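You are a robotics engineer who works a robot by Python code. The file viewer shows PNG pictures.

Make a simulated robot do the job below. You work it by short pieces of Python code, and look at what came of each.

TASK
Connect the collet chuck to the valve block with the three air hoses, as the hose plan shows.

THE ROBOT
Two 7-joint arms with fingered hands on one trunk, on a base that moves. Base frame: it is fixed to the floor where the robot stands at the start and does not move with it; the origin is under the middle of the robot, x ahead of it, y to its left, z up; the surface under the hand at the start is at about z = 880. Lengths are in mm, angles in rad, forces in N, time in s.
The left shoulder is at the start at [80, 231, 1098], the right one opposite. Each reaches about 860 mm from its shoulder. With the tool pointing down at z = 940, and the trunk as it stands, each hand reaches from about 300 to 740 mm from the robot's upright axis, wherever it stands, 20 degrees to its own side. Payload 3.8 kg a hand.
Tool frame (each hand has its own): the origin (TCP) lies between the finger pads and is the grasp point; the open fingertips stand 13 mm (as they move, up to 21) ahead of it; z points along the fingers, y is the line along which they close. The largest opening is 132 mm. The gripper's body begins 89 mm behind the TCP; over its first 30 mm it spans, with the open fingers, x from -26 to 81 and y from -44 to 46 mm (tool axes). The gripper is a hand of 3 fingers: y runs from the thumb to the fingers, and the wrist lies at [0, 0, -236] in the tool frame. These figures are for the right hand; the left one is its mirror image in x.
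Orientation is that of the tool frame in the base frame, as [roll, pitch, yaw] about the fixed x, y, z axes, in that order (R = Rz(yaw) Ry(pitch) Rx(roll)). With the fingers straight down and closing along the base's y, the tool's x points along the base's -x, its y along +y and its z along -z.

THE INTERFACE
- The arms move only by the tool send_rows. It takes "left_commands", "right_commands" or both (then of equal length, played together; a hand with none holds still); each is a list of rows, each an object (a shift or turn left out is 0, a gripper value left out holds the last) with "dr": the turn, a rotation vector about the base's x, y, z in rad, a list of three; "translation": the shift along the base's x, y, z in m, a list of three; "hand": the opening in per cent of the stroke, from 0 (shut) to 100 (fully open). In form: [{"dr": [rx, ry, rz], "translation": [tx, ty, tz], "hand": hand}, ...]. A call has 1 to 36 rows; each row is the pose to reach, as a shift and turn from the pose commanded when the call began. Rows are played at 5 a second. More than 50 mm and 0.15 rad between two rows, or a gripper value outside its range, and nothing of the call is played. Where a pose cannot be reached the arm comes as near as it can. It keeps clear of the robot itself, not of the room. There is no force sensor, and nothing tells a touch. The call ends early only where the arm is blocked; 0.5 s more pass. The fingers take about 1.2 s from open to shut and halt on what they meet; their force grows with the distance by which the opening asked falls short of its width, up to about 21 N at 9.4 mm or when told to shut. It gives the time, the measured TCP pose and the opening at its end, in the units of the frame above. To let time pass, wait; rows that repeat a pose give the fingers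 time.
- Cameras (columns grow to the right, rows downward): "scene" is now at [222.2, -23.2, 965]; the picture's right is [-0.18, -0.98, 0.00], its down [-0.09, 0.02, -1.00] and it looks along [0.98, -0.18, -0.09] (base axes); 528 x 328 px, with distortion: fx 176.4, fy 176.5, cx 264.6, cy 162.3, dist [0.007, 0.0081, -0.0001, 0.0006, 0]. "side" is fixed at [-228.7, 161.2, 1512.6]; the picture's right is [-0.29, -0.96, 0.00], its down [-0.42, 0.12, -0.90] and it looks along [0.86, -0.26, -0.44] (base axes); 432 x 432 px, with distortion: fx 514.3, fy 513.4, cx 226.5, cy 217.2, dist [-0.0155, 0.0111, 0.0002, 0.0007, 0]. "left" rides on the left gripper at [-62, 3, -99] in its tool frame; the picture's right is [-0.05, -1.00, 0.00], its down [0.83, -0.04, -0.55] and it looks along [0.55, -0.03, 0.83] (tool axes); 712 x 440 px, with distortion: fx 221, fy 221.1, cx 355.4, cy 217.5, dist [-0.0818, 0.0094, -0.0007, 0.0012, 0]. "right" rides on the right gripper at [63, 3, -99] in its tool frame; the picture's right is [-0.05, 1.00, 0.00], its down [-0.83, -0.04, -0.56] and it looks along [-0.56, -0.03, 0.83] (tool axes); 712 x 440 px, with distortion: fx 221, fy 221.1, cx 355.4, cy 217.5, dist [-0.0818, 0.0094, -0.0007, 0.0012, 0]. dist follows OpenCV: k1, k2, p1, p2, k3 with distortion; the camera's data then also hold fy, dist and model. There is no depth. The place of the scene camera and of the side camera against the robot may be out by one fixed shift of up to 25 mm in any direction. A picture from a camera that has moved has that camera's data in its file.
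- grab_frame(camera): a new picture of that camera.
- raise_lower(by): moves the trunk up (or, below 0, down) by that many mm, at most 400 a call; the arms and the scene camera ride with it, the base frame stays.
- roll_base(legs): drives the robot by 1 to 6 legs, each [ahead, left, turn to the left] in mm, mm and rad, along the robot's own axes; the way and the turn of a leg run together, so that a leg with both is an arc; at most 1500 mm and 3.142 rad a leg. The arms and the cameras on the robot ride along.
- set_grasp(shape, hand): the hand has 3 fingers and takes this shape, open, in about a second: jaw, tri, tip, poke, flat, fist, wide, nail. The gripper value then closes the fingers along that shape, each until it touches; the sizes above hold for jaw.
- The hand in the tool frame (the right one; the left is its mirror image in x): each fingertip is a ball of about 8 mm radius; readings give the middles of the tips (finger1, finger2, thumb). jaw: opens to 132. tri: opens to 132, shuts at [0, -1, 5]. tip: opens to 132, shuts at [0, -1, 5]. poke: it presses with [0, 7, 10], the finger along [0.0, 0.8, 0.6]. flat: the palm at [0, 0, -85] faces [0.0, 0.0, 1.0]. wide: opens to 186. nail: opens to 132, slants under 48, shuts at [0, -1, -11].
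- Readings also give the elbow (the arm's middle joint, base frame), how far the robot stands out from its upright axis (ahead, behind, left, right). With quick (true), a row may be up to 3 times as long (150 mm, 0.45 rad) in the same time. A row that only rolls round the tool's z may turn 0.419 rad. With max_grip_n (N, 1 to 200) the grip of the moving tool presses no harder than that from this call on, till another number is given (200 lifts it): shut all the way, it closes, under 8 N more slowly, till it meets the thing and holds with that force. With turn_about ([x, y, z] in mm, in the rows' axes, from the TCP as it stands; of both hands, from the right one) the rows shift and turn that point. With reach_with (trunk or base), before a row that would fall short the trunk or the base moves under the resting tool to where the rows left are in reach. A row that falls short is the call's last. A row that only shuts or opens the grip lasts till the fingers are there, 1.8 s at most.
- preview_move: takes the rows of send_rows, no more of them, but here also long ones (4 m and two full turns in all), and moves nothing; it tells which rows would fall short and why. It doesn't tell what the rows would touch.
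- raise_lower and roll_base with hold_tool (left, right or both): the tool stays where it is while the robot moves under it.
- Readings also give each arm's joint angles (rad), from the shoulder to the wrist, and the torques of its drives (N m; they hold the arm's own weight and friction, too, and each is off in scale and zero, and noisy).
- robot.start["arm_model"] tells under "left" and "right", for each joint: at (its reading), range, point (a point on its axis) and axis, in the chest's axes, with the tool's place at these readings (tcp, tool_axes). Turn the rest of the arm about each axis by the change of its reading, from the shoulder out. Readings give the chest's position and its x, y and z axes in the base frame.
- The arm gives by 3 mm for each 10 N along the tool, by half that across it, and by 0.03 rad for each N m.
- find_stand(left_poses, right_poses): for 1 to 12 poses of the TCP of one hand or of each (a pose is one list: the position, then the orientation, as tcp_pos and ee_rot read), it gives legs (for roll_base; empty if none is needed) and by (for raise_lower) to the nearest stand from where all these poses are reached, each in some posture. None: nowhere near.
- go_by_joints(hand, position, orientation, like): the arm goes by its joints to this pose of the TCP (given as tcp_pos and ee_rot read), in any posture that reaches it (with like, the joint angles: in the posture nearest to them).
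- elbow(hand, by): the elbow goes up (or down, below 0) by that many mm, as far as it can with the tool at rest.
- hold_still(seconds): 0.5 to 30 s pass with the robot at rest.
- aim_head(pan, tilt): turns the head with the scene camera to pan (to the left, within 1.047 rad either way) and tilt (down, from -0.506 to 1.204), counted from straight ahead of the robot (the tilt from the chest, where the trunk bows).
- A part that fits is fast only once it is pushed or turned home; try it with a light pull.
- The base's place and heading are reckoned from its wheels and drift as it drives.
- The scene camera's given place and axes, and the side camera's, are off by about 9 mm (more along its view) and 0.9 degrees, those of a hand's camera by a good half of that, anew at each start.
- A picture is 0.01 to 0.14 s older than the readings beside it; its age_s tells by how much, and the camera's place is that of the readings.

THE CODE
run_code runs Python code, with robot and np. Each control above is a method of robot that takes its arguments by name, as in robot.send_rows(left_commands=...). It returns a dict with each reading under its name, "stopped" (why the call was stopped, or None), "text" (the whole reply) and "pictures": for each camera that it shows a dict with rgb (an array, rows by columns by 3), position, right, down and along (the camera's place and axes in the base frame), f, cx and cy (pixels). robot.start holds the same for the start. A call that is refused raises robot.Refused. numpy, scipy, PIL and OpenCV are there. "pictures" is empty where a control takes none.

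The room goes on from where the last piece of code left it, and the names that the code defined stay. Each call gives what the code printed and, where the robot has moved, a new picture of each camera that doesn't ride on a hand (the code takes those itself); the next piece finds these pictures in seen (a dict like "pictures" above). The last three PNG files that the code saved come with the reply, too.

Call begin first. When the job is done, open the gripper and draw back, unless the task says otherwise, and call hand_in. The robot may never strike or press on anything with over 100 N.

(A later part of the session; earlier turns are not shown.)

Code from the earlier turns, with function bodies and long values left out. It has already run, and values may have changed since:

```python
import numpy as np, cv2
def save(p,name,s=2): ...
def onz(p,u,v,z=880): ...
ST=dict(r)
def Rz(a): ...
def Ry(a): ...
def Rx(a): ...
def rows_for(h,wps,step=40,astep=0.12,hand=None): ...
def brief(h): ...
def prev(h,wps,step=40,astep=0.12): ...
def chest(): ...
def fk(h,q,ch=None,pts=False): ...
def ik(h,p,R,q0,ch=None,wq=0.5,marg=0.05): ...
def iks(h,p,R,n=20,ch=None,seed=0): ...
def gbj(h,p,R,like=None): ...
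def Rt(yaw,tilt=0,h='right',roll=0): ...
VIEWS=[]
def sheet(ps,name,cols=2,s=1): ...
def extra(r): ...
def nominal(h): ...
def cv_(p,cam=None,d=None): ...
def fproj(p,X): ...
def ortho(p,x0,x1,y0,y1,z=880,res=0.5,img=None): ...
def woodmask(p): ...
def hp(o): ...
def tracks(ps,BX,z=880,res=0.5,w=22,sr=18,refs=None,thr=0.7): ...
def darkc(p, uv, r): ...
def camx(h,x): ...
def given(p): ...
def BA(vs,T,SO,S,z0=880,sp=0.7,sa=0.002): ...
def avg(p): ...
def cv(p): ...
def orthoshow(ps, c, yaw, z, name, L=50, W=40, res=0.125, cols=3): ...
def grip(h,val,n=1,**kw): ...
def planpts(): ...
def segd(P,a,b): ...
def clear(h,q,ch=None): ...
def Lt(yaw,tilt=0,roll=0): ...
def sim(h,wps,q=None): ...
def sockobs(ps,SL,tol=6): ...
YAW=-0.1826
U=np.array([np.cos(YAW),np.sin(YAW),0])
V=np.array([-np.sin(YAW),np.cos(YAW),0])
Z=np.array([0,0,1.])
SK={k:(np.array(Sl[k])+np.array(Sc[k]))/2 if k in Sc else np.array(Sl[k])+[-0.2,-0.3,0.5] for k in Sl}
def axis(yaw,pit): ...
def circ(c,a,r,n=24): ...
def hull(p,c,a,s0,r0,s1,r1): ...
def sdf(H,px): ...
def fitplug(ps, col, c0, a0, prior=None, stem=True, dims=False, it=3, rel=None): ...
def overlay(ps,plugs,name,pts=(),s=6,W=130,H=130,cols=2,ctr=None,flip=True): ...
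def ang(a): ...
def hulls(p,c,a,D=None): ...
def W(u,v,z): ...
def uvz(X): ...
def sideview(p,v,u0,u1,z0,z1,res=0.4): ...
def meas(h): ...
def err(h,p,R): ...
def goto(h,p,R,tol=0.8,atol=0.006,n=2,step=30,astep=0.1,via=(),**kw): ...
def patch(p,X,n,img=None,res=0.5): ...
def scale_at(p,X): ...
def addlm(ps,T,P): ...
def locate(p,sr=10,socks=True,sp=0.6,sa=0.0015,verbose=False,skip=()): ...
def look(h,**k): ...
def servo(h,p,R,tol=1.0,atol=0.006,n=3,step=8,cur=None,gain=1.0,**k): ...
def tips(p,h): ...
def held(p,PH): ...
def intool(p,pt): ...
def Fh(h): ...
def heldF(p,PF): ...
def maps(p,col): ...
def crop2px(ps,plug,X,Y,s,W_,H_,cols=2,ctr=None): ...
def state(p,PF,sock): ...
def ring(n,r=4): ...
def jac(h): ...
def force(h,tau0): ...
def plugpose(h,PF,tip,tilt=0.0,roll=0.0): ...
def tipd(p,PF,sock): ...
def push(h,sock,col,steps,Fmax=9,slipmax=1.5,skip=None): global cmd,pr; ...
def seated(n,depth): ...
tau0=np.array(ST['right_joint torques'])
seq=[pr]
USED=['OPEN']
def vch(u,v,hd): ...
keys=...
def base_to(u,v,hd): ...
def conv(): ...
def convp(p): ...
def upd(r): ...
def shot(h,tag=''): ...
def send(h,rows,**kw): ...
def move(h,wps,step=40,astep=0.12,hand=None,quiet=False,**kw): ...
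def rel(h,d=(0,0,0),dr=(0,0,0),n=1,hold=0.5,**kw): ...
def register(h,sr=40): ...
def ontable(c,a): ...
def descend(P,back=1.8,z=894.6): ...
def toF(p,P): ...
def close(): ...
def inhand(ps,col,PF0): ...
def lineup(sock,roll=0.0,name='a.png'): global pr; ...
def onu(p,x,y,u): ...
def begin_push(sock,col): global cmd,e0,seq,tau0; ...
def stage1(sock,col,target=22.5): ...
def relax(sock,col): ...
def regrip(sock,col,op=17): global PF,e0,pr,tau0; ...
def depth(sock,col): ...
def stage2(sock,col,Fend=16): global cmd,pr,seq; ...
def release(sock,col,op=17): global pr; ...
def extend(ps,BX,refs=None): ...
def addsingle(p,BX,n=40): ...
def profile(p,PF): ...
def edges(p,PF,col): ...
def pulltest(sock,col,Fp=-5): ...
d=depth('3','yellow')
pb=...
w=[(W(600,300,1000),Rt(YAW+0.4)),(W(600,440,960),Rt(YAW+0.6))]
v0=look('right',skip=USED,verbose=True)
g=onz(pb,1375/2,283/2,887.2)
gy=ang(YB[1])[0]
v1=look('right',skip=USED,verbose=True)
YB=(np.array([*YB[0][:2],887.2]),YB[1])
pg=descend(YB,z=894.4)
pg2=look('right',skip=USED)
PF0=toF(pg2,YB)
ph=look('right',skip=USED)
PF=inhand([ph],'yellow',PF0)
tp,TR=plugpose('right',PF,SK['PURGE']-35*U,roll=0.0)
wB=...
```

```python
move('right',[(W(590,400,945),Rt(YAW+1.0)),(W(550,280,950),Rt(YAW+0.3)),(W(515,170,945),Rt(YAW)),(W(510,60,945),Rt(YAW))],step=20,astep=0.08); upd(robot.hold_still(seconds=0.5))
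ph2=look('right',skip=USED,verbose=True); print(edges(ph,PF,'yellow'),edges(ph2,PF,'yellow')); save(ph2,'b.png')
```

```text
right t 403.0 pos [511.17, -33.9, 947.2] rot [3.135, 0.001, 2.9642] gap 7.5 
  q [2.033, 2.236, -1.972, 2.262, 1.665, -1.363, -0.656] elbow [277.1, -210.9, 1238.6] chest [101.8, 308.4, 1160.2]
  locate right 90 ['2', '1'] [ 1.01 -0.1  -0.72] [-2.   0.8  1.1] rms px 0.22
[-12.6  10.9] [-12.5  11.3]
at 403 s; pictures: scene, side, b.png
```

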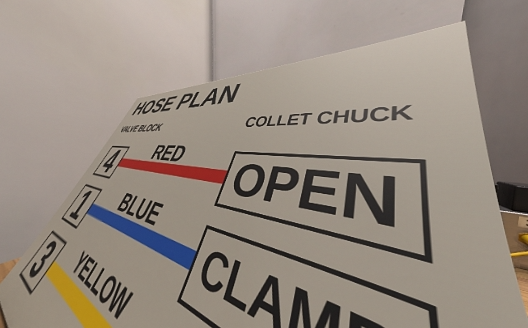

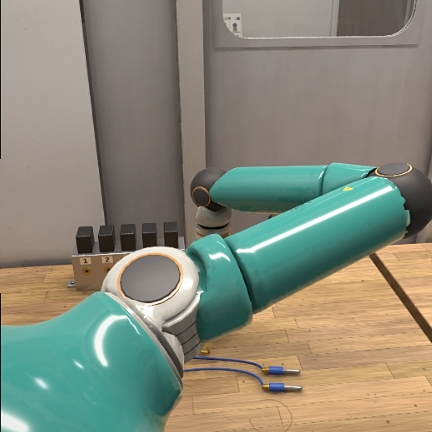

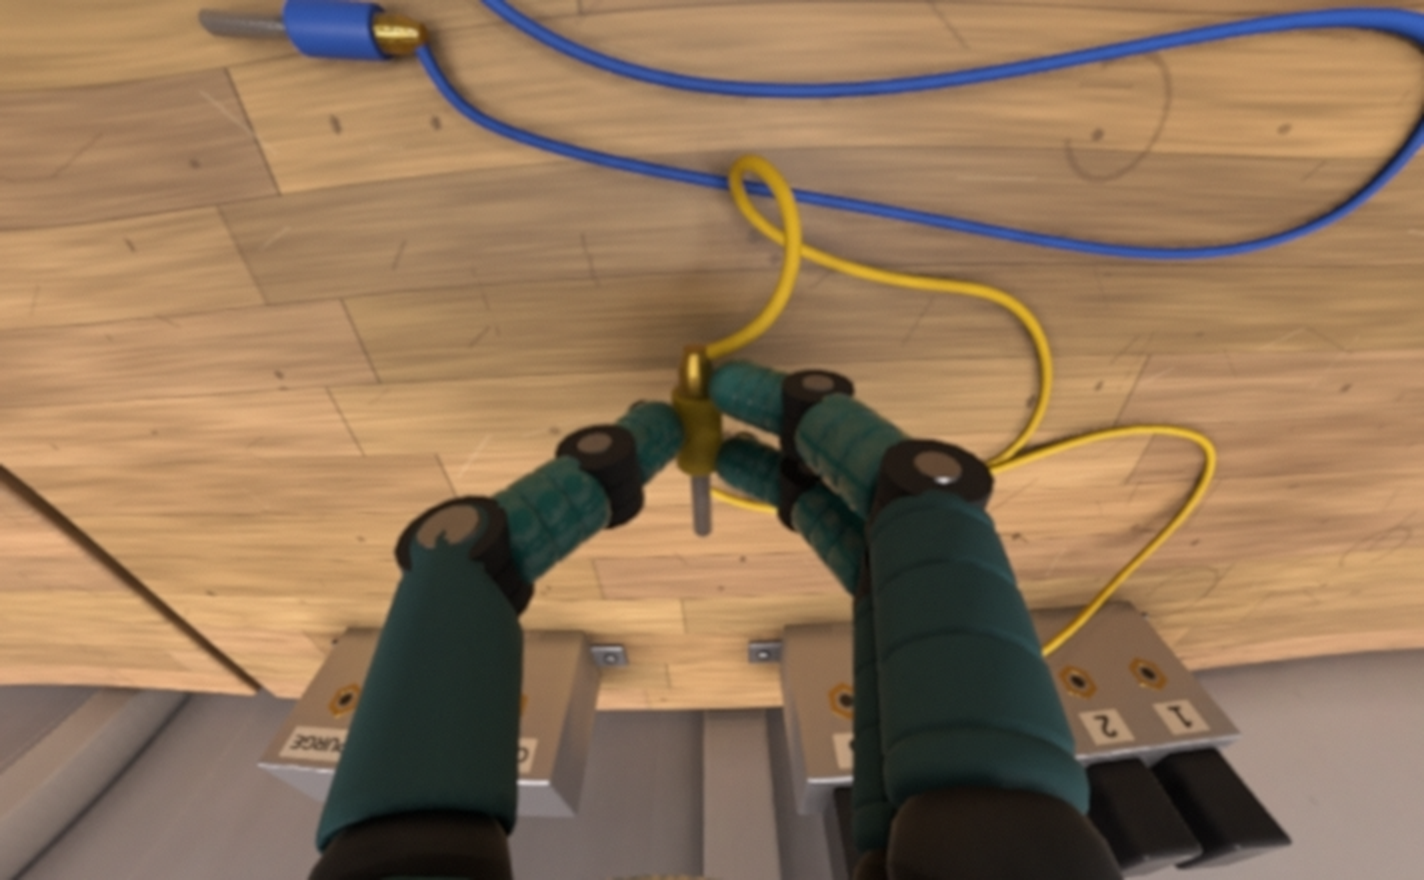

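```python
RO=0.12
tp,TR=plugpose('right',PF,SK['PURGE']-35*U,roll=RO)
w=[(W(530,-80,950),Rt(YAW)),(W(570,-162,948),TR),(tp,TR)]; sim('right',w+[(tp+75*U,TR)])
move('right',w,step=16,astep=0.08); upd(robot.hold_still(seconds=0.5))
ph2=look('right',skip=USED,verbose=True); print(edges(ph,PF,'yellow'),edges(ph2,PF,'yellow'))
save(ph2,'b.png'); overlay([intool(ph2,ph2)],[PF],'a.png',W=110,H=120,s=7)
```

```text
[ 506.66 -174.91  950.  ] q [ 1.99  2.43 -1.96  1.95  1.68 -1.43 -1.15] err 0.0 clear [263. 369. 333.] elbow [ 213. -216. 1225.]
[ 531.11 -262.81  948.  ] q [ 2.1   2.37 -2.09  1.49  1.83 -1.44 -1.58] err 0.0 clear [263. 526. 513.] elbow [ 238. -217. 1217.]
[ 581.73 -273.65  937.94] q [ 2.14  2.16 -2.27  1.25  1.98 -1.35 -1.67] err 0.0 clear [264. 506. 531.] elbow [ 299. -206. 1232.]
[ 655.48 -287.27  937.94] q [ 1.73  1.77 -2.27  0.79  2.5  -1.3  -1.94] err 0.0 clear [261. 435. 559.] elbow [ 405. -158. 1241.]
right t 407.7 pos [581.7, -273.35, 933.9] rot [3.027, 0.001, 2.9722] gap 7.5 
  q [2.129, 2.159, -2.279, 1.258, 1.986, -1.328, -1.663] elbow [301.9, -205.9, 1232.7] chest [102.3, 308.6, 1160.1]
  locate right 55 ['PURGE', '5'] [ 0.33 -0.59 -0.74] [-1.2 -0.6 -0.2] rms px 0.23
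[-12.6  10.9] [-12.6  11.2]
at 408 s; pictures: scene, side, b.png, a.png
```

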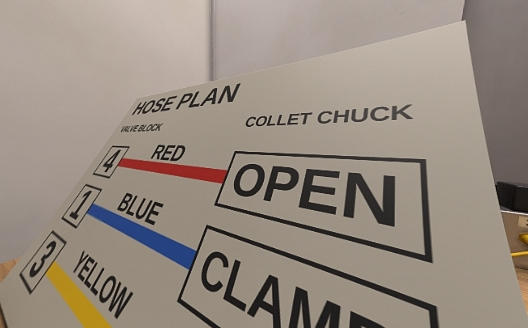

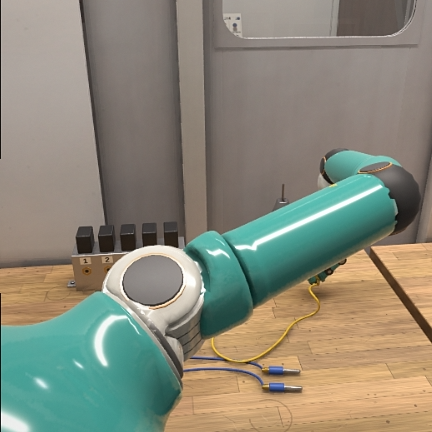

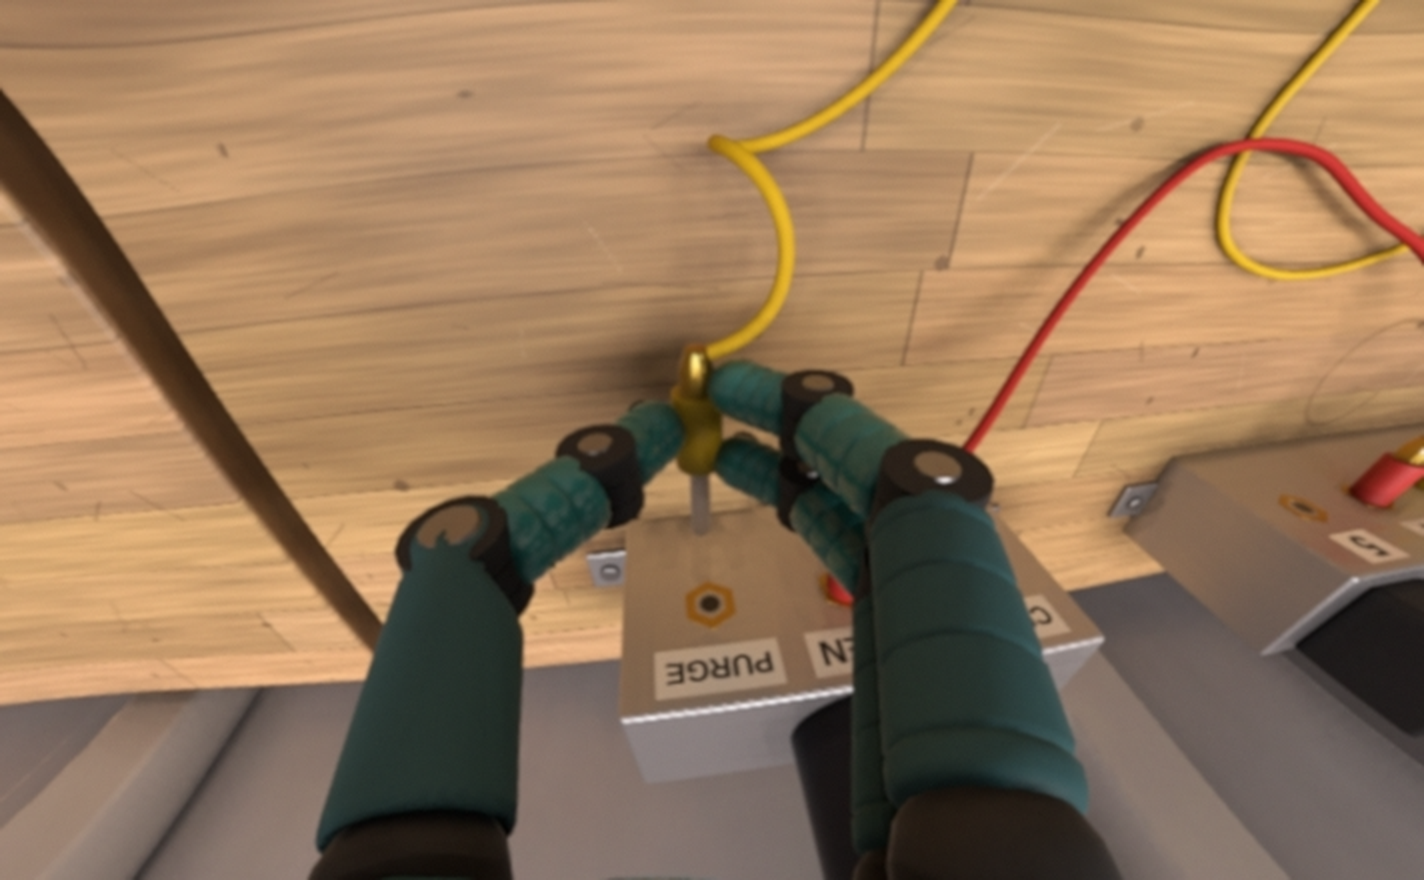

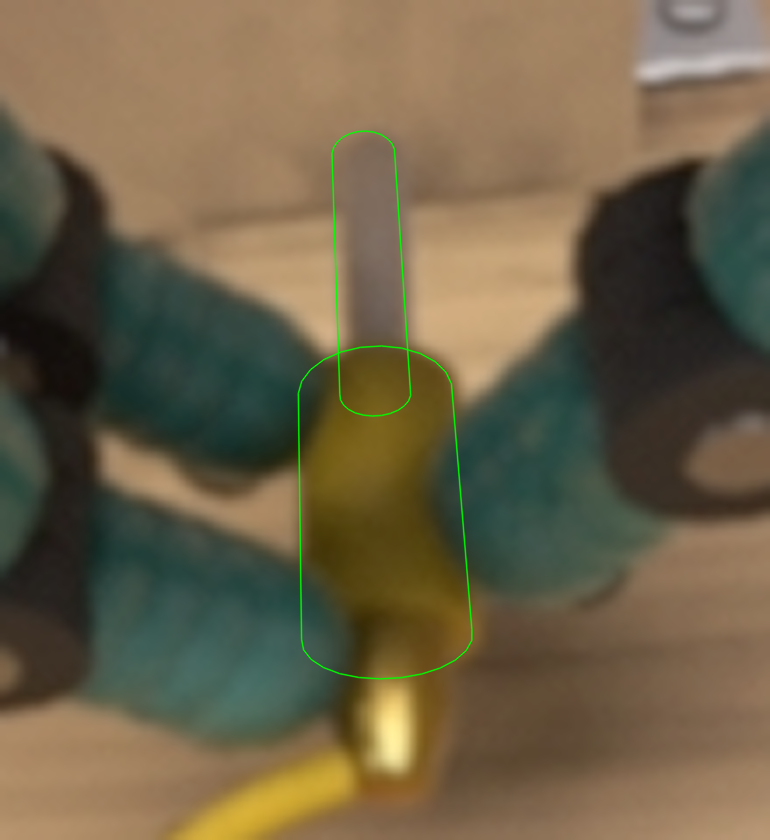

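```python
PF=(np.array([1.95,0.1,-7.4]),axis(np.radians(-1.65),0.0))
lineup('PURGE',roll=RO,name='b.png')
begin_push('PURGE','yellow'); push('right','PURGE','yellow',[3.5,3.5,3.5],Fmax=3)
overlay(seq[-3:],[],'a.png',pts=[ring('PURGE')],W=100,H=130,s=5,ctr=SK['PURGE']-20*U,cols=3)
```

```text
right at uvz [ 651.76 -163.35  937.56] err [0.04 0.27 0.35] [-5. -3. -2.] (53, ['PURGE', '5']) t 414.3
  tip-socket (u,v,z) [-5.03 -0.14 -0.51] angle [ 0.14 -0.23] gap 7.6 tau [5.05, -2.83, 3.06, -3.24, 0.07, -0.07, 0.02]
cmd -1.5 tip [-2.02 -0.42 -0.48] F [-0.01  0.13 -0.01] slip [0.  0.1] gap 7.6 ang [ 0.18 -0.27]
cmd 2.0 tip [1.12 0.52 0.15] F [-0.05  0.05 -0.17] slip [0.4 0.1] gap 7.6 ang [ 0.17 -0.23]
cmd 5.5 tip [ 3.92 -0.15  0.48] F [-0.12  0.    0.39] slip [0.  0.2] gap 7.6 ang [ 0.15 -0.17]
at 417 s; pictures: scene, side, b.png, a.png
```

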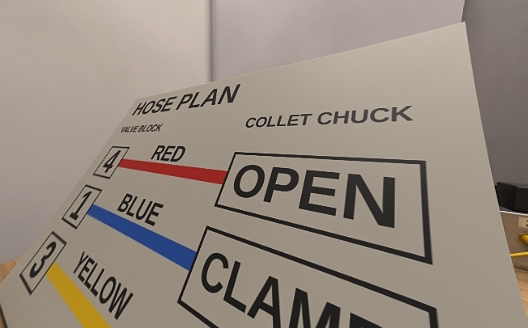

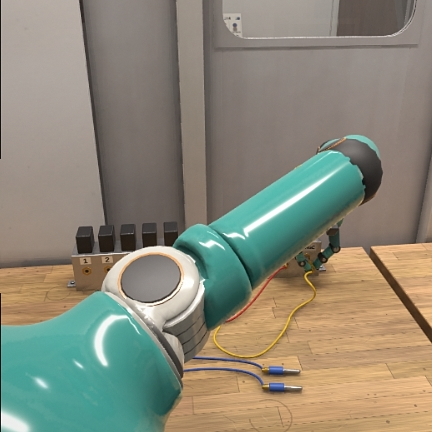

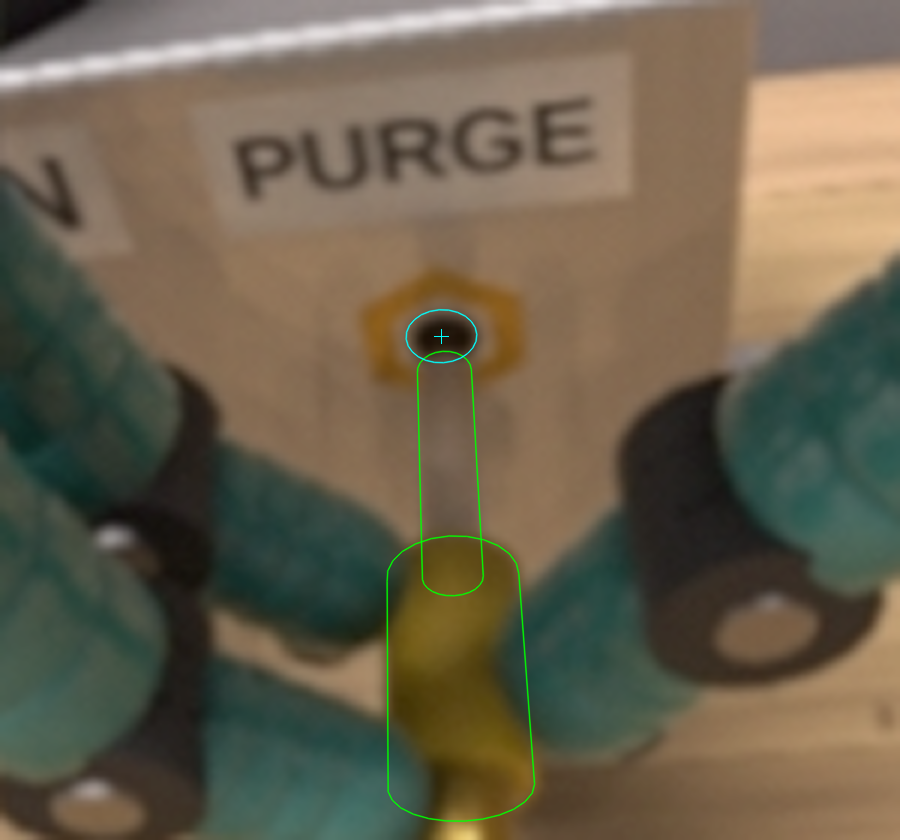

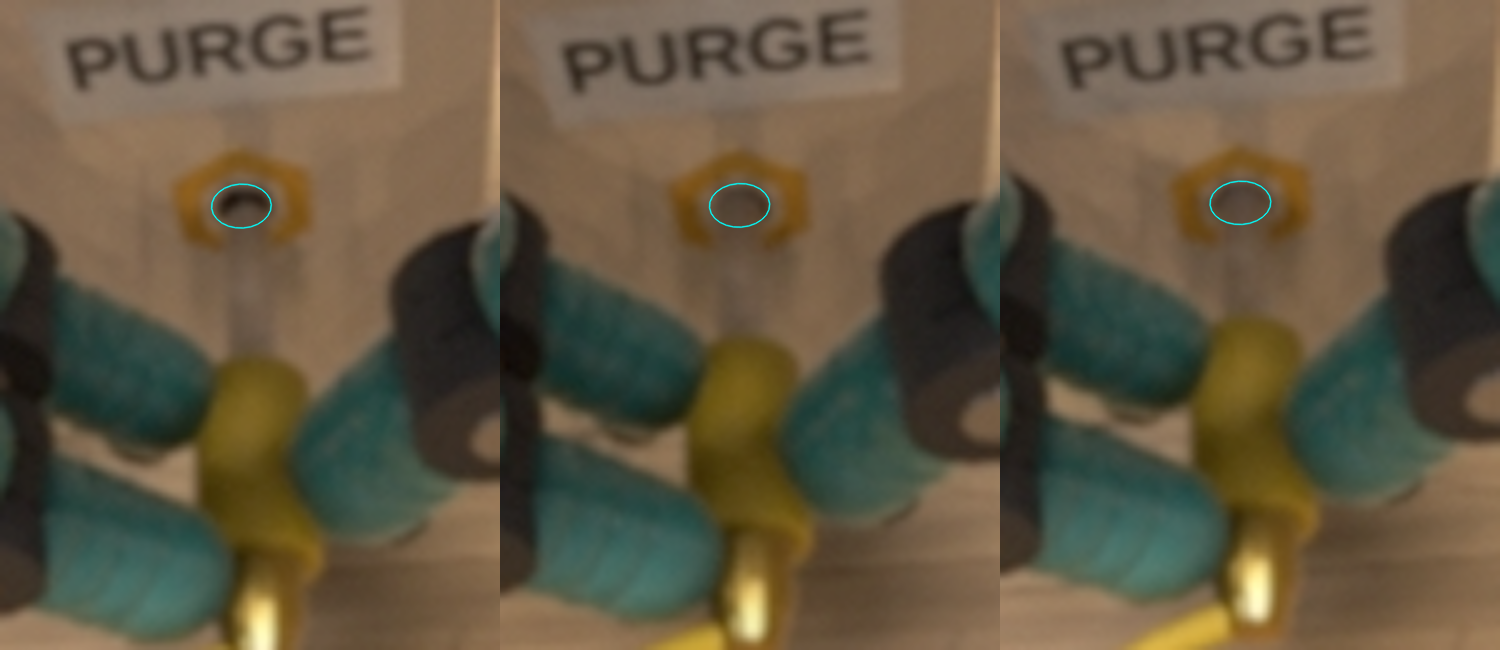

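```python
stage1('PURGE','yellow',target=21.5); dep=regrip('PURGE','yellow',op=16)
```

```text
cmd 8.5 tip [7.4  0.04 1.09] F [-0.01 -0.31  1.01] slip [0.5 0.2] gap 7.6 ang [ 0.17 -0.24]
cmd 11.5 tip [9.84 0.17 0.82] F [ 2.68 -0.25  1.85] slip [-0.1  0.3] gap 7.6 ang [ 0.1  -0.34]
cmd 14.5 tip [13.19  0.39  0.53] F [ 2.36 -0.36  2.3 ] slip [0.  0.7] gap 7.6 ang [ 0.14 -0.3 ]
cmd 17.5 tip [15.9   0.04  1.37] F [ 3.26 -0.74  4.12] slip [0.  1.3] gap 7.5 ang [ 0.12 -0.38]
cmd 19.5 tip [16.71  0.29  0.05] F [ 4.36 -0.67  3.16] slip [-0.1  1.6] gap 7.6 ang [ 0.14 -0.44]
cmd 21.5 tip [17.82 -0.64  0.09] F [ 6.81 -2.23  5.27] slip [-0.4  2.2] gap 7.5 ang [ 0.21 -0.57]
cmd 23.5 tip [18.45 -0.57 -0.05] F [ 8.28 -2.15  5.67] slip [-0.6  2.4] gap 7.5 ang [ 0.21 -0.7 ]
cmd 25.5 tip [19.44 -0.74 -0.19] F [10.74 -3.29  7.36] slip [-0.8  2.2] gap 7.5 ang [ 0.22 -0.93]
cmd 27.5 tip [23.34 -0.4   0.07] F [ 7.73 -2.26  6.84] slip [-0.6  0.7] gap 7.5 ang [ 0.23 -0.67]
cmd 23.6 tip [23.03 -0.48  0.38] F [ 3.28 -2.12  5.35] slip [-0.2  0.7] gap 7.5 ang [ 0.21 -0.41]
cmd 22.0 tip [22.93 -0.11  0.4 ] F [ 2.05 -0.82  3.88] slip [-0.1  0.7] gap 7.5 ang [ 0.18 -0.33]
cmd 20.9 tip [22.76 -0.12  0.6 ] F [ 0.24 -0.7   3.64] slip [0.  0.7] gap 7.6 ang [ 0.19 -0.23]
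gap 20.2 [[12.4, 17.1, 5.3], [-11.9, 18.3, 4.9], [0.3, -19.2, 4.6]]
right at uvz [ 671.9  -162.15  937.26] err [ 0.76 -0.78 -0.73] [1. 2. 0.] (55, []) t 433.7
depth 22.757173353932828 [ 9.56 -1.01 -6.61] [-13.   12.1]
at 434 s; pictures: scene, side, a.png
```

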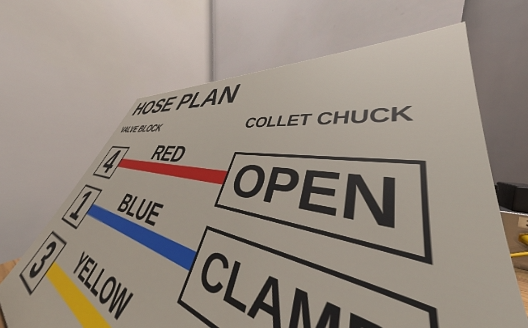

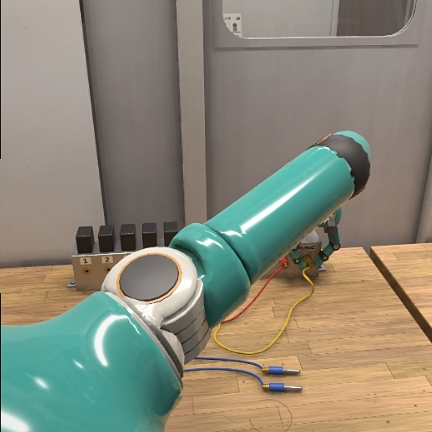

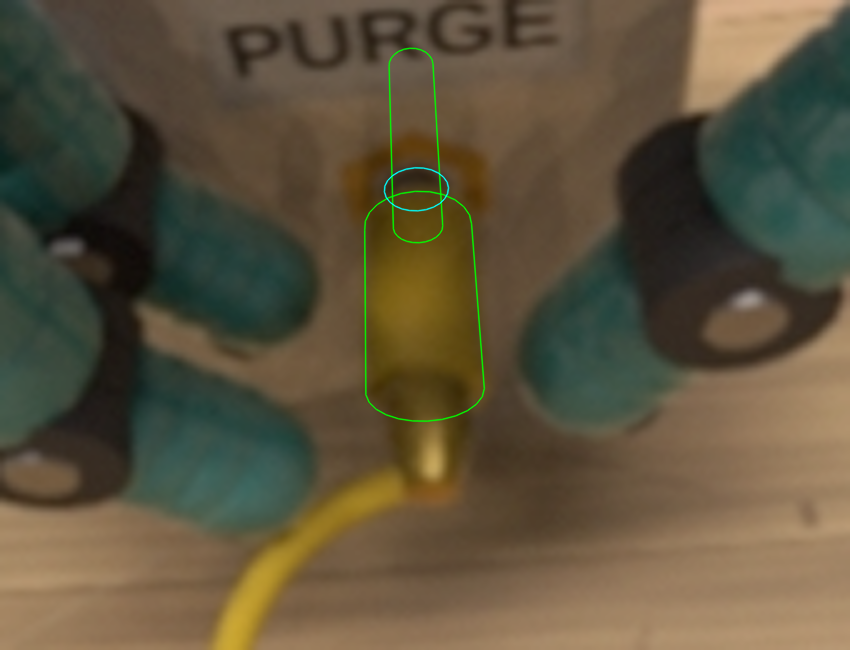

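```python
rel('right',1.0*U-0.6*V-0.5*Z); pr=look('right',skip=USED+['PURGE']); PF=toF(pr,seated('PURGE',dep)); e0=edges(pr,PF,'yellow'); tau0=np.array(ST['right_joint torques']); print(PF[0],e0)
stage2('PURGE','yellow',Fend=15)
overlay([seq[0],seq[-1]],[seated('PURGE',27.4)],'b.png',pts=[ring('PURGE')],W=100,H=130,s=6,ctr=SK['PURGE']-20*U)
d=depth('PURGE','yellow')
if d>26.3:
    pulltest('PURGE','yellow'); pb=release('PURGE','yellow',op=17); save(pb,'c.png')
```

```text
[ 8.63 -0.38 -5.15] [-12.9  11.9]
gap 7.8 [[12.4, 10.9, 6.6], [-11.6, 13.3, 4.8], [0.1, -15.5, 4.9]]
gap 7.3 [[11.8, 10.1, 6.1], [-11.8, 11.2, 4.3], [0.1, -12.9, 3.9]]
closed [1.88 0.55 0.01] 23.682069911517935
cmd 26.6 tip [23.28 -0.05 -0.58] F [7.59 0.35 2.13] slip [0.7 0.4] gap 7.3 ang [-0.1  -0.34]
cmd 28.6 tip [25.27 -0.28 -0.42] F [7.76 0.14 2.38] slip [0.5 7.1] gap 7.3 ang [-0.08 -0.35]
    depth 25.8
cmd 30.6 tip [27.51 -0.04 -1.09] F [7.99 0.12 1.75] slip [-0.1  5.6] gap 7.4 ang [-0.1  -0.33]
    depth 27.4
cmd 32.6 tip [29.04 -0.06 -1.26] F [ 7.32 -0.39  2.27] slip [-0.1  3.8] gap 7.5 ang [-0.04 -0.24]
    depth 28.9
cmd 34.6 tip [29.26  0.01 -0.92] F [ 8.43 -0.37  4.12] slip [-0.1  3.5] gap 7.6 ang [-0.05 -0.36]
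    depth 29.2
cmd 36.6 tip [29.68 -0.18 -1.09] F [12.64 -1.77  7.05] slip [-0.2  2.7] gap 7.6 ang [-0.11 -0.62]
    depth 29.5
cmd 38.6 tip [29.87 -0.18 -0.93] F [14.77 -2.55  9.85] slip [-0.6  2.2] gap 7.6 ang [-0.07 -0.79]
    depth 29.3
cmd 40.6 tip [30.37 -0.42 -1.03] F [17.91 -3.11  9.76] slip [-0.8  1.5] gap 7.5 ang [-0.06 -0.83]
    depth 29.6
cmd 31.6 tip [29.73 -0.31 -0.57] F [ 6.99 -0.75  5.16] slip [-0.2  2.4] gap 7.5 ang [-0.17 -0.3 ]
cmd 28.1 tip [29.25 -0.01 -0.28] F [0.33 1.29 2.01] slip [-0.1  2.9] gap 7.5 ang [-0.17  0.07]
cmd 26.6 tip [29.07  0.05 -0.11] F [-2.32  1.34  0.68] slip [0.4 3.1] gap 7.5 ang [-0.18  0.16]
cmd 25.1 tip [28.71  0.34  0.62] F [-5.7   1.76  0.95] slip [0.6 3. ] gap 7.8 ang [-0.24  0.4 ]
PULL -5.7 N: depth 29.1 -> 29.3
cmd 31.1 tip [29.3  -0.01 -0.06] F [ 3.45 -0.09  3.66] slip [-0.1  2.6] gap 7.7 ang [-0.22 -0.11]
cmd 34.1 tip [29.6  -0.13 -0.35] F [ 6.6  -0.11  4.56] slip [-0.1  2.2] gap 7.4 ang [-0.22 -0.35]
cmd 35.6 tip [29.89 -0.27 -0.63] F [10.76 -1.76  6.16] slip [-0.7  2.1] gap 7.4 ang [-0.09 -0.58]
cmd 37.1 tip [30.01 -0.27 -0.69] F [12.69 -2.03  6.78] slip [-0.7  1.8] gap 7.4 ang [-0.09 -0.62]
reseated 29.3
cmd 30.8 tip [29.38 -0.07 -0.63] F [3.36 0.39 1.61] slip [-0.1  2.9] gap 7.4 ang [-0.23 -0.09]
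cmd 29.1 tip [29.28  0.01 -0.37] F [1.56 0.68 2.29] slip [-0.1  3. ] gap 7.6 ang [-0.17  0.01]
gap 24.1 [[11.8, 20.1, 5.0], [-12.8, 20.8, 6.0], [0.1, -21.1, 4.2]]
edges vs 27.4 seat [-10.7  15.7]
at 461 s; pictures: scene, side, b.png, a.png, c.png
```

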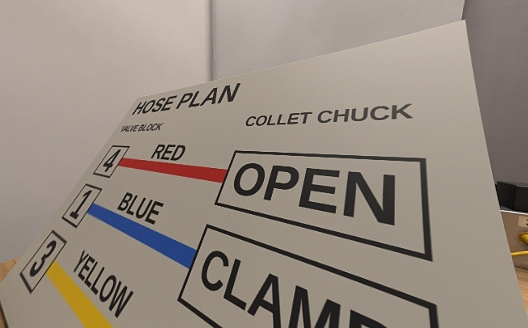

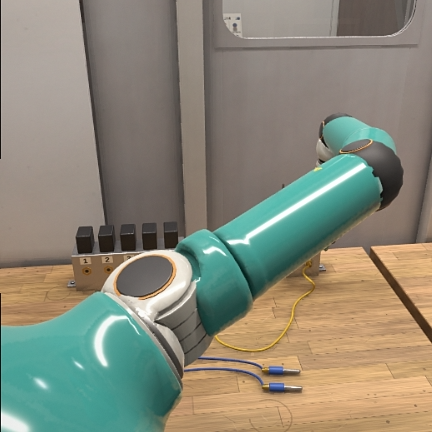

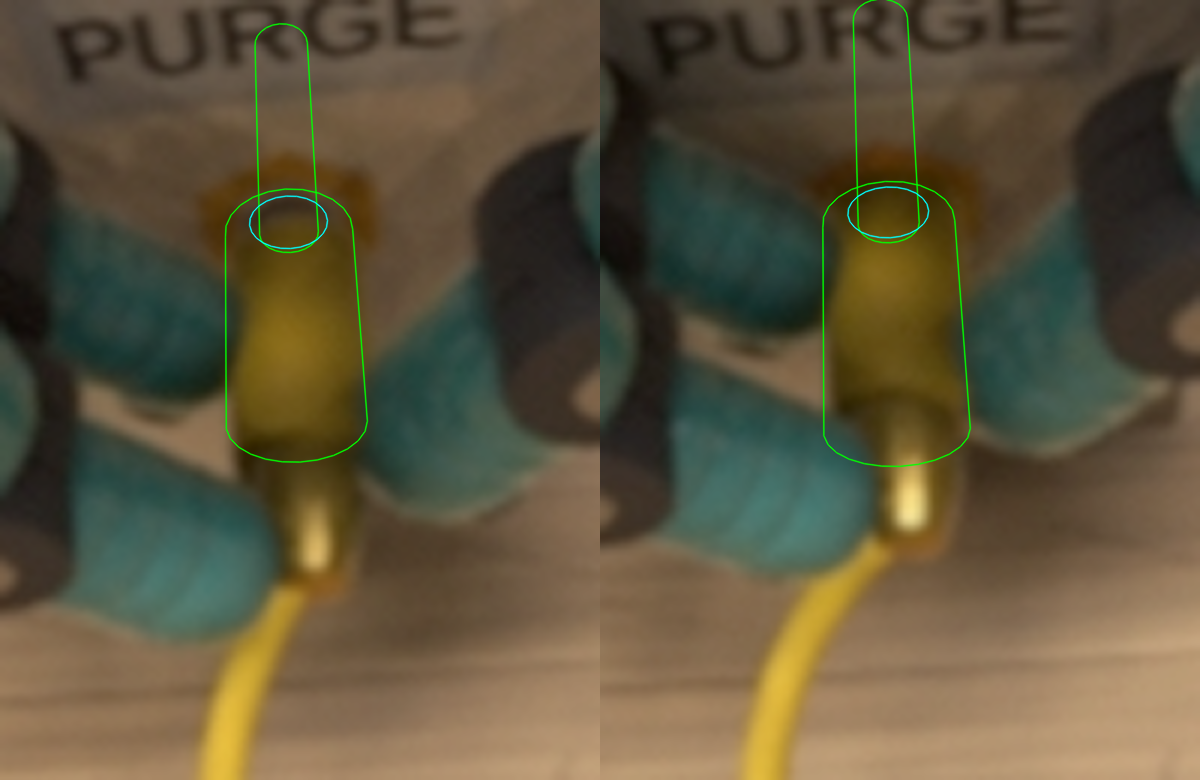

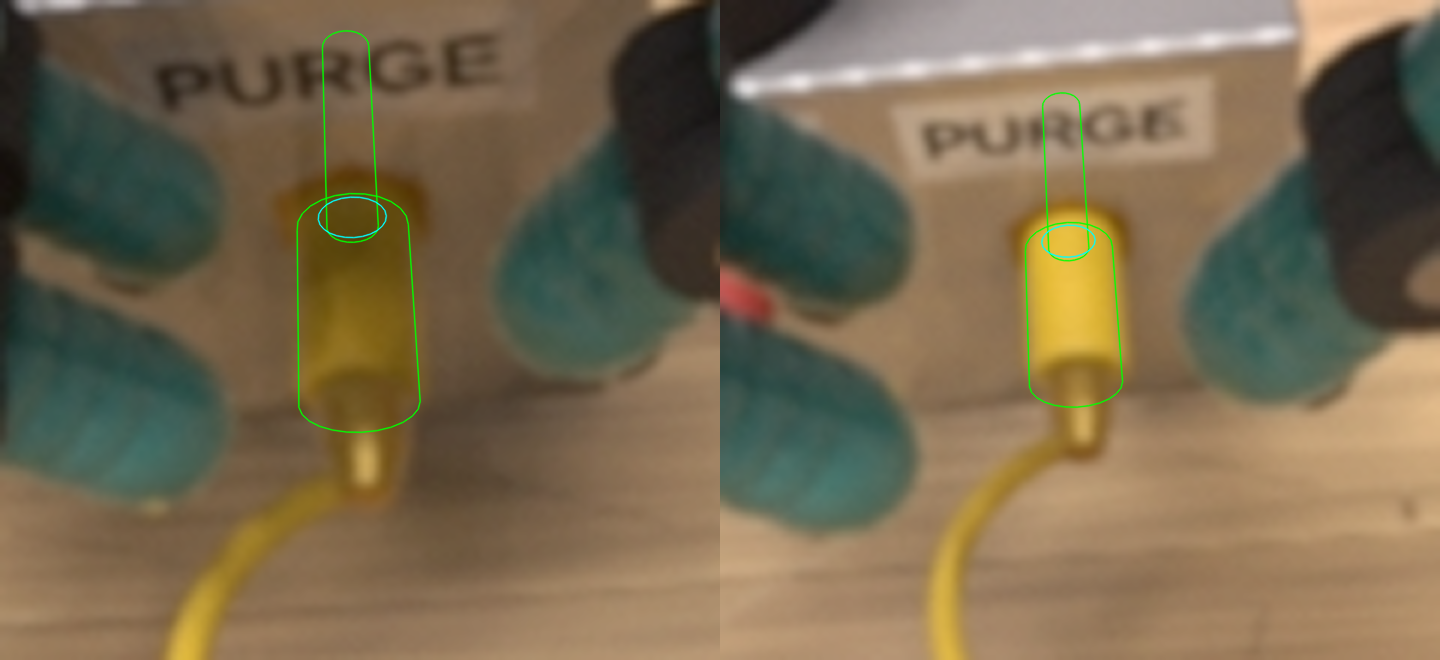

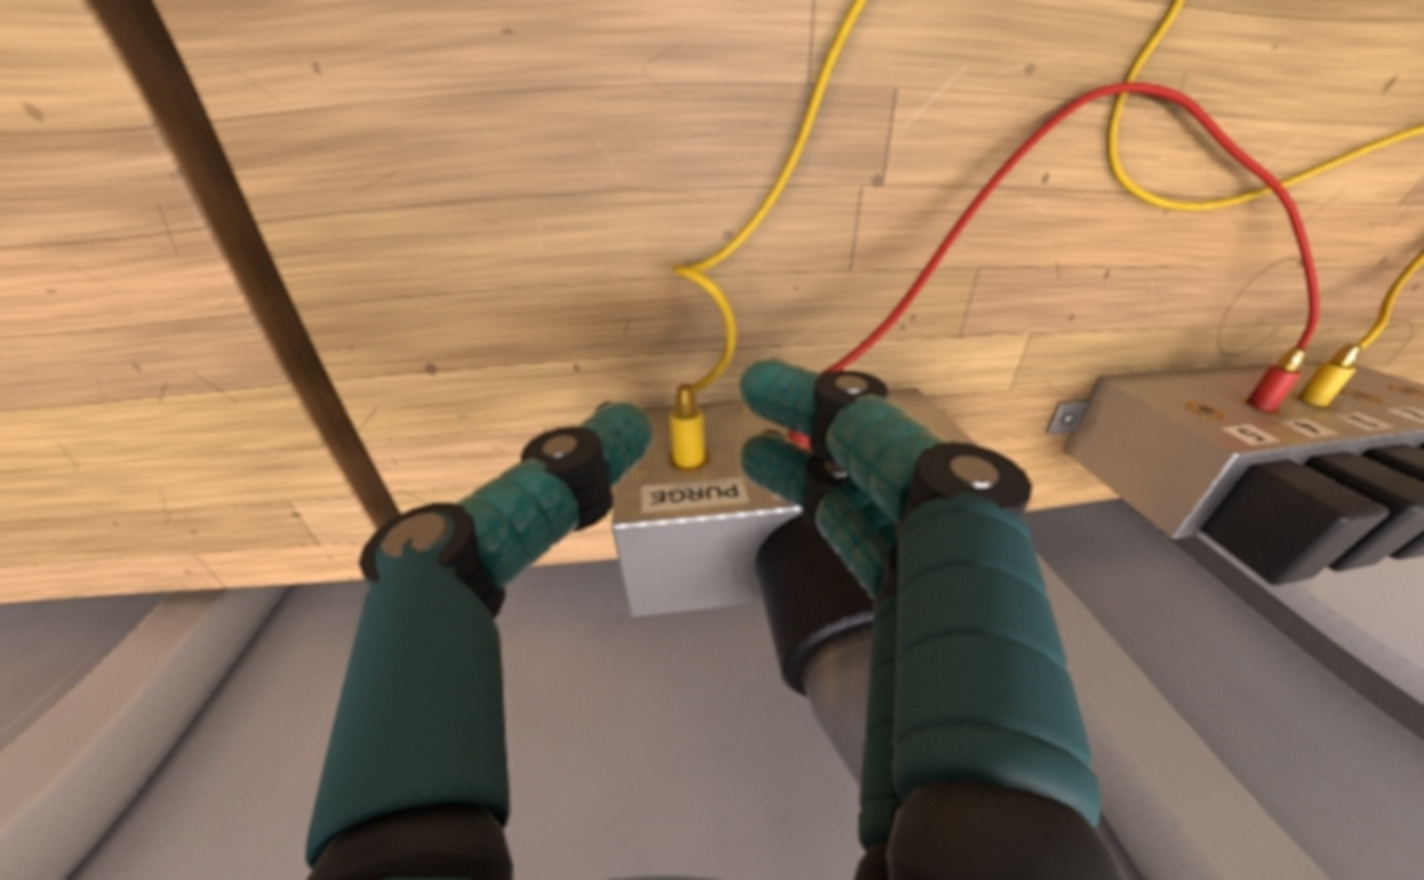

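```python
move('right',[(W(560,-100,1020),Rt(YAW)),(W(520,80,1030),Rt(YAW))],step=30)
grip('right',100); pv=look('right',skip=USED); save(pv,'a.png')
keys['b1']=(W(370,-40,895),Rt(-1.85)); keys['b2']=(W(408,-40,895),Rt(-1.85))
for st in[(15,240,0.33),(10,220,0.38),(0,120,0.25)]:
    ch=vch(*st); print(st,'shoulder',uvz(fk('right',ST['right_joint angles'],ch,True)[2][1]),'left',clear('left',ST['left_joint angles'],ch))
    for k in('s1','CLAMP','b1','b2'):
        p,R=keys[k]
        q,e=ik('right',p,R,np.array([1.9,1.5,-1.8,1.6,1.8,-1.3,-0.6-(np.arctan2(-R[1,0],-R[0,0])-st[2]-YAW)]),ch); print(' ',k,q,'%.1f'%e,clear('right',q,ch),uvz(fk('right',q,ch,True)[2][3]).round())
```

```text
right t 464.1 pos [523.94, -20.77, 1027.8] rot [-3.142, -0.003, 2.9562] gap 23.6 
  q [1.813, 2.189, -1.499, 2.199, 1.888, -1.531, -0.642] elbow [286.5, -203.8, 1266.5] chest [101.6, 306.3, 1161.5]
gap 131.4 [[12.0, 74.3, 5.5], [-12.0, 73.2, 4.8], [-0.3, -76.2, 4.8]]
(15, 240, 0.33) shoulder [ 137.78   36.22 1175.39] left [345. 345. 100.]
  s1 [ 1.86  0.51 -1.65  0.56  1.93 -1.46 -0.83] 0.0 [208. 179. 194.] [ 446.  132. 1195.]
  CLAMP [ 1.73  1.39 -1.73  1.13  1.93 -1.34 -1.19] 0.0 [382. 462. 441.] [ 403. -140. 1232.]
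  b1 [ 2.43  2.19 -2.52  2.46  1.43 -1.31  1.14] 5.0 [386. 389. 352.] [ 208. -276. 1212.]
  b2 [ 1.79  2.01 -1.91  2.39  1.54 -1.13  1.14] 0.0 [382. 386. 350.] [ 246. -257. 1259.]
(10, 220, 0.38) shoulder [ 142.81   22.61 1175.39] left [360. 354. 106.]
  s1 [ 1.85  0.52 -1.65  0.53  1.93 -1.47 -0.83] 0.0 [210. 180. 194.] [ 448.  130. 1193.]
  CLAMP [ 1.73  1.44 -1.74  1.18  1.93 -1.33 -1.15] 0.0 [390. 467. 441.] [ 408. -153. 1236.]
  b1 [ 2.43  2.19 -2.52  2.46  1.45 -1.32  1.18] 10.6 [395. 391. 354.] [ 228. -286. 1211.]
  b2 [ 1.78  2.02 -1.91  2.42  1.52 -1.13  1.2 ] 0.0 [390. 386. 350.] [ 261. -267. 1259.]
(0, 120, 0.25) shoulder [ 106.1   -92.94 1175.39] left [344. 349. 105.]
  s1 [ 1.9   0.12 -1.62  0.19  1.9  -1.32 -0.87] 53.8 [247. 172. 153.] [ 372.   93. 1173.]
  CLAMP [ 1.79  1.   -1.68  0.94  1.92 -1.39 -1.05] 0.0 [494. 474. 441.] [ 415. -180. 1217.]
  b1 [ 1.84  1.49 -1.8   2.43  1.51 -1.15  1.64] 0.0 [505. 387. 350.] [ 333. -310. 1255.]
  b2 [ 1.85  1.47 -1.81  2.29  1.57 -1.14  1.52] 0.0 [505. 386. 350.] [ 339. -304. 1255.]
at 466 s; pictures: scene, side, a.png
```

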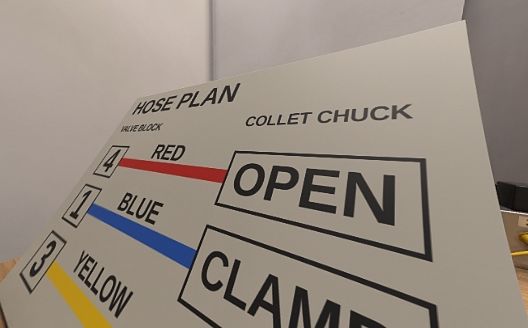

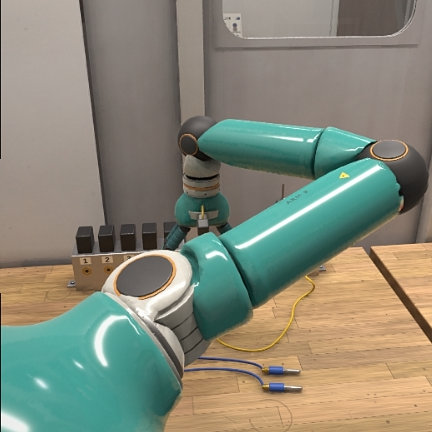

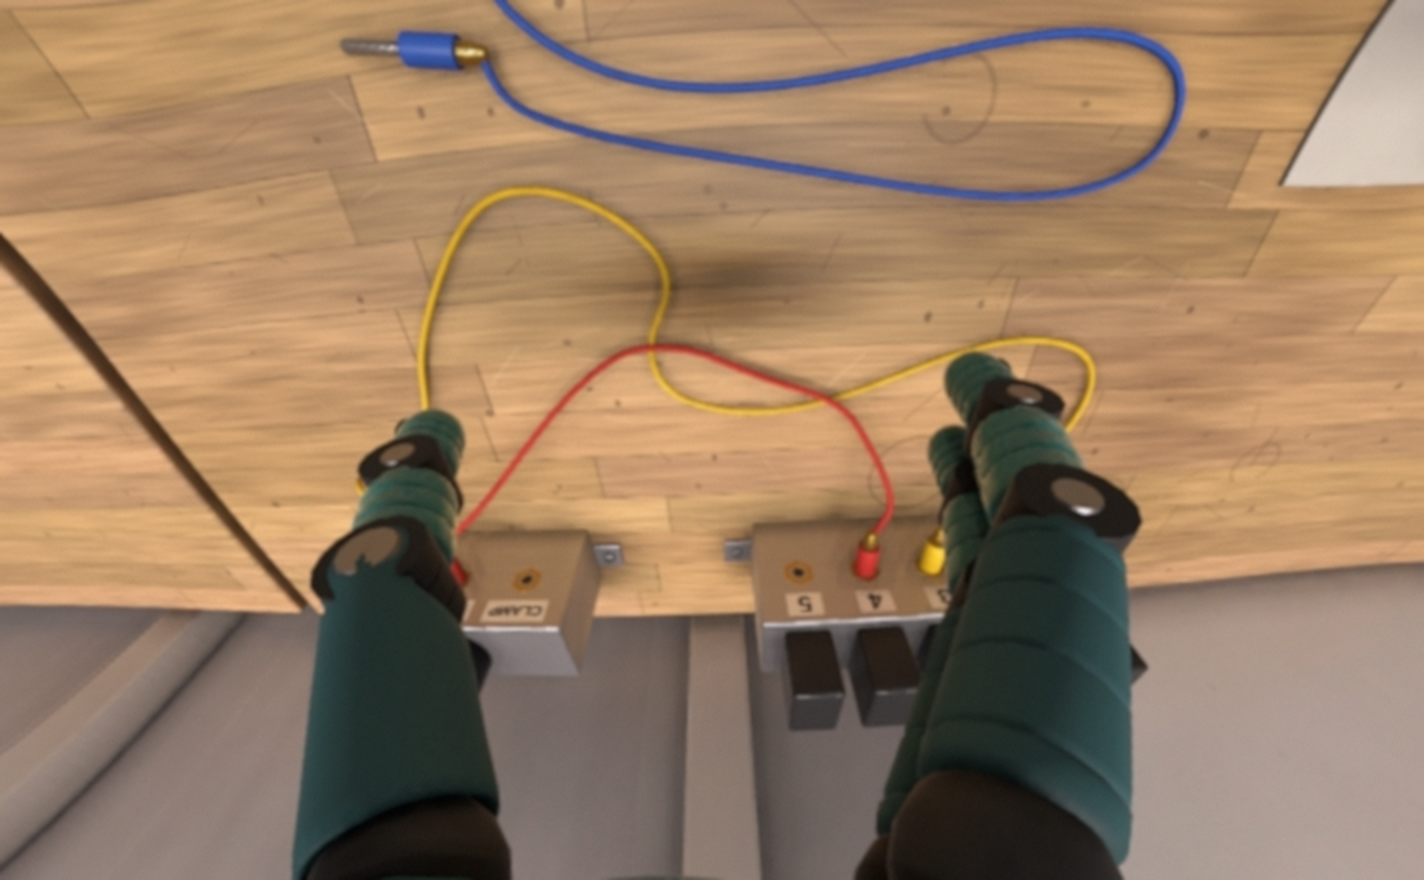

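```python
st=(8,288,0.33); ch=vch(*st)
for k in('s1','CLAMP','b1','b2'):
    p,R=keys[k]
    q,e=ik('right',p,R,np.array([1.9,1.5,-1.8,1.6,1.8,-1.3,-0.6-(np.arctan2(-R[1,0],-R[0,0])-st[2]-YAW)]),ch); print(' ',k,q,'%.1f'%e,clear('right',q,ch),uvz(fk('right',q,ch,True)[2][3]).round())
move('right',[(W(500,180,1030),Rt(YAW))],step=30)
base_to(*st); upd(robot.hold_still(seconds=1.0)); register('right'); save(VIEWS[-1],'a.png')
```

```text
s1 [ 1.85  0.67 -1.66  0.75  1.92 -1.43 -0.82] 0.0 [213. 182. 194.] [ 450.  129. 1206.]
  CLAMP [ 1.69  1.4  -1.72  1.01  1.96 -1.36 -1.34] 0.0 [347. 439. 441.] [ 393.  -99. 1226.]
  b1 [ 1.74  2.21 -1.93  2.43  1.52 -1.13  0.96] 0.0 [348. 387. 350.] [ 174. -225. 1260.]
  b2 [ 1.77  2.11 -1.92  2.31  1.58 -1.13  0.93] 0.0 [348. 386. 350.] [ 206. -219. 1259.]
right t 466.9 pos [526.6, 87.43, 1034.0] rot [-3.14, -0.003, 2.9582] gap 131.7 
  q [1.824, 1.902, -1.389, 2.276, 1.916, -1.527, -0.264] elbow [371.0, -167.2, 1272.2] chest [102.6, 307.3, 1159.7]
[[-42.37123671472149, -5.953922458854962, 0.0], [0.0, 0.0, -0.20782505451462022]] base uv [ 10.16 294.95   0.  ] rel heading 0.33882505451462025
right t 468.7 pos [436.12, -14.17, 1032.3] rot [3.14, -0.002, 2.7572] gap 131.7 
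  q [1.824, 1.904, -1.389, 2.274, 1.916, -1.524, -0.267] elbow [232.5, -233.7, 1271.8] chest [64.2, 285.9, 1161.8]
left t 468.7 pos [452.44, 472.27, 1333.3] rot [3.141, -0.902, 0.1502] gap 132.0 
  q [2.656, 1.258, -1.374, 2.087, 1.655, -1.595, -0.169] elbow [186.5, 722.4, 1411.2] chest [64.2, 285.9, 1161.8]
  locate right 67 [] [-2.14 -2.79  0.08] [ 1.9  1.6 -4.6] rms px 0.17
  locate right 66 ['CLAMP', '5'] [ 0.02 -0.07 -0.08] [ 0.1 -0.2 -0. ] rms px 0.16
  rot [ 2.    1.46 -4.59] shift at hand [-2.11 -2.86 -0.  ]
{'t': array([-0.94,  1.6 ,  0.  ]), 'a': np.float64(-0.002364601316222582)}
at 470 s; pictures: scene, side, a.png
```

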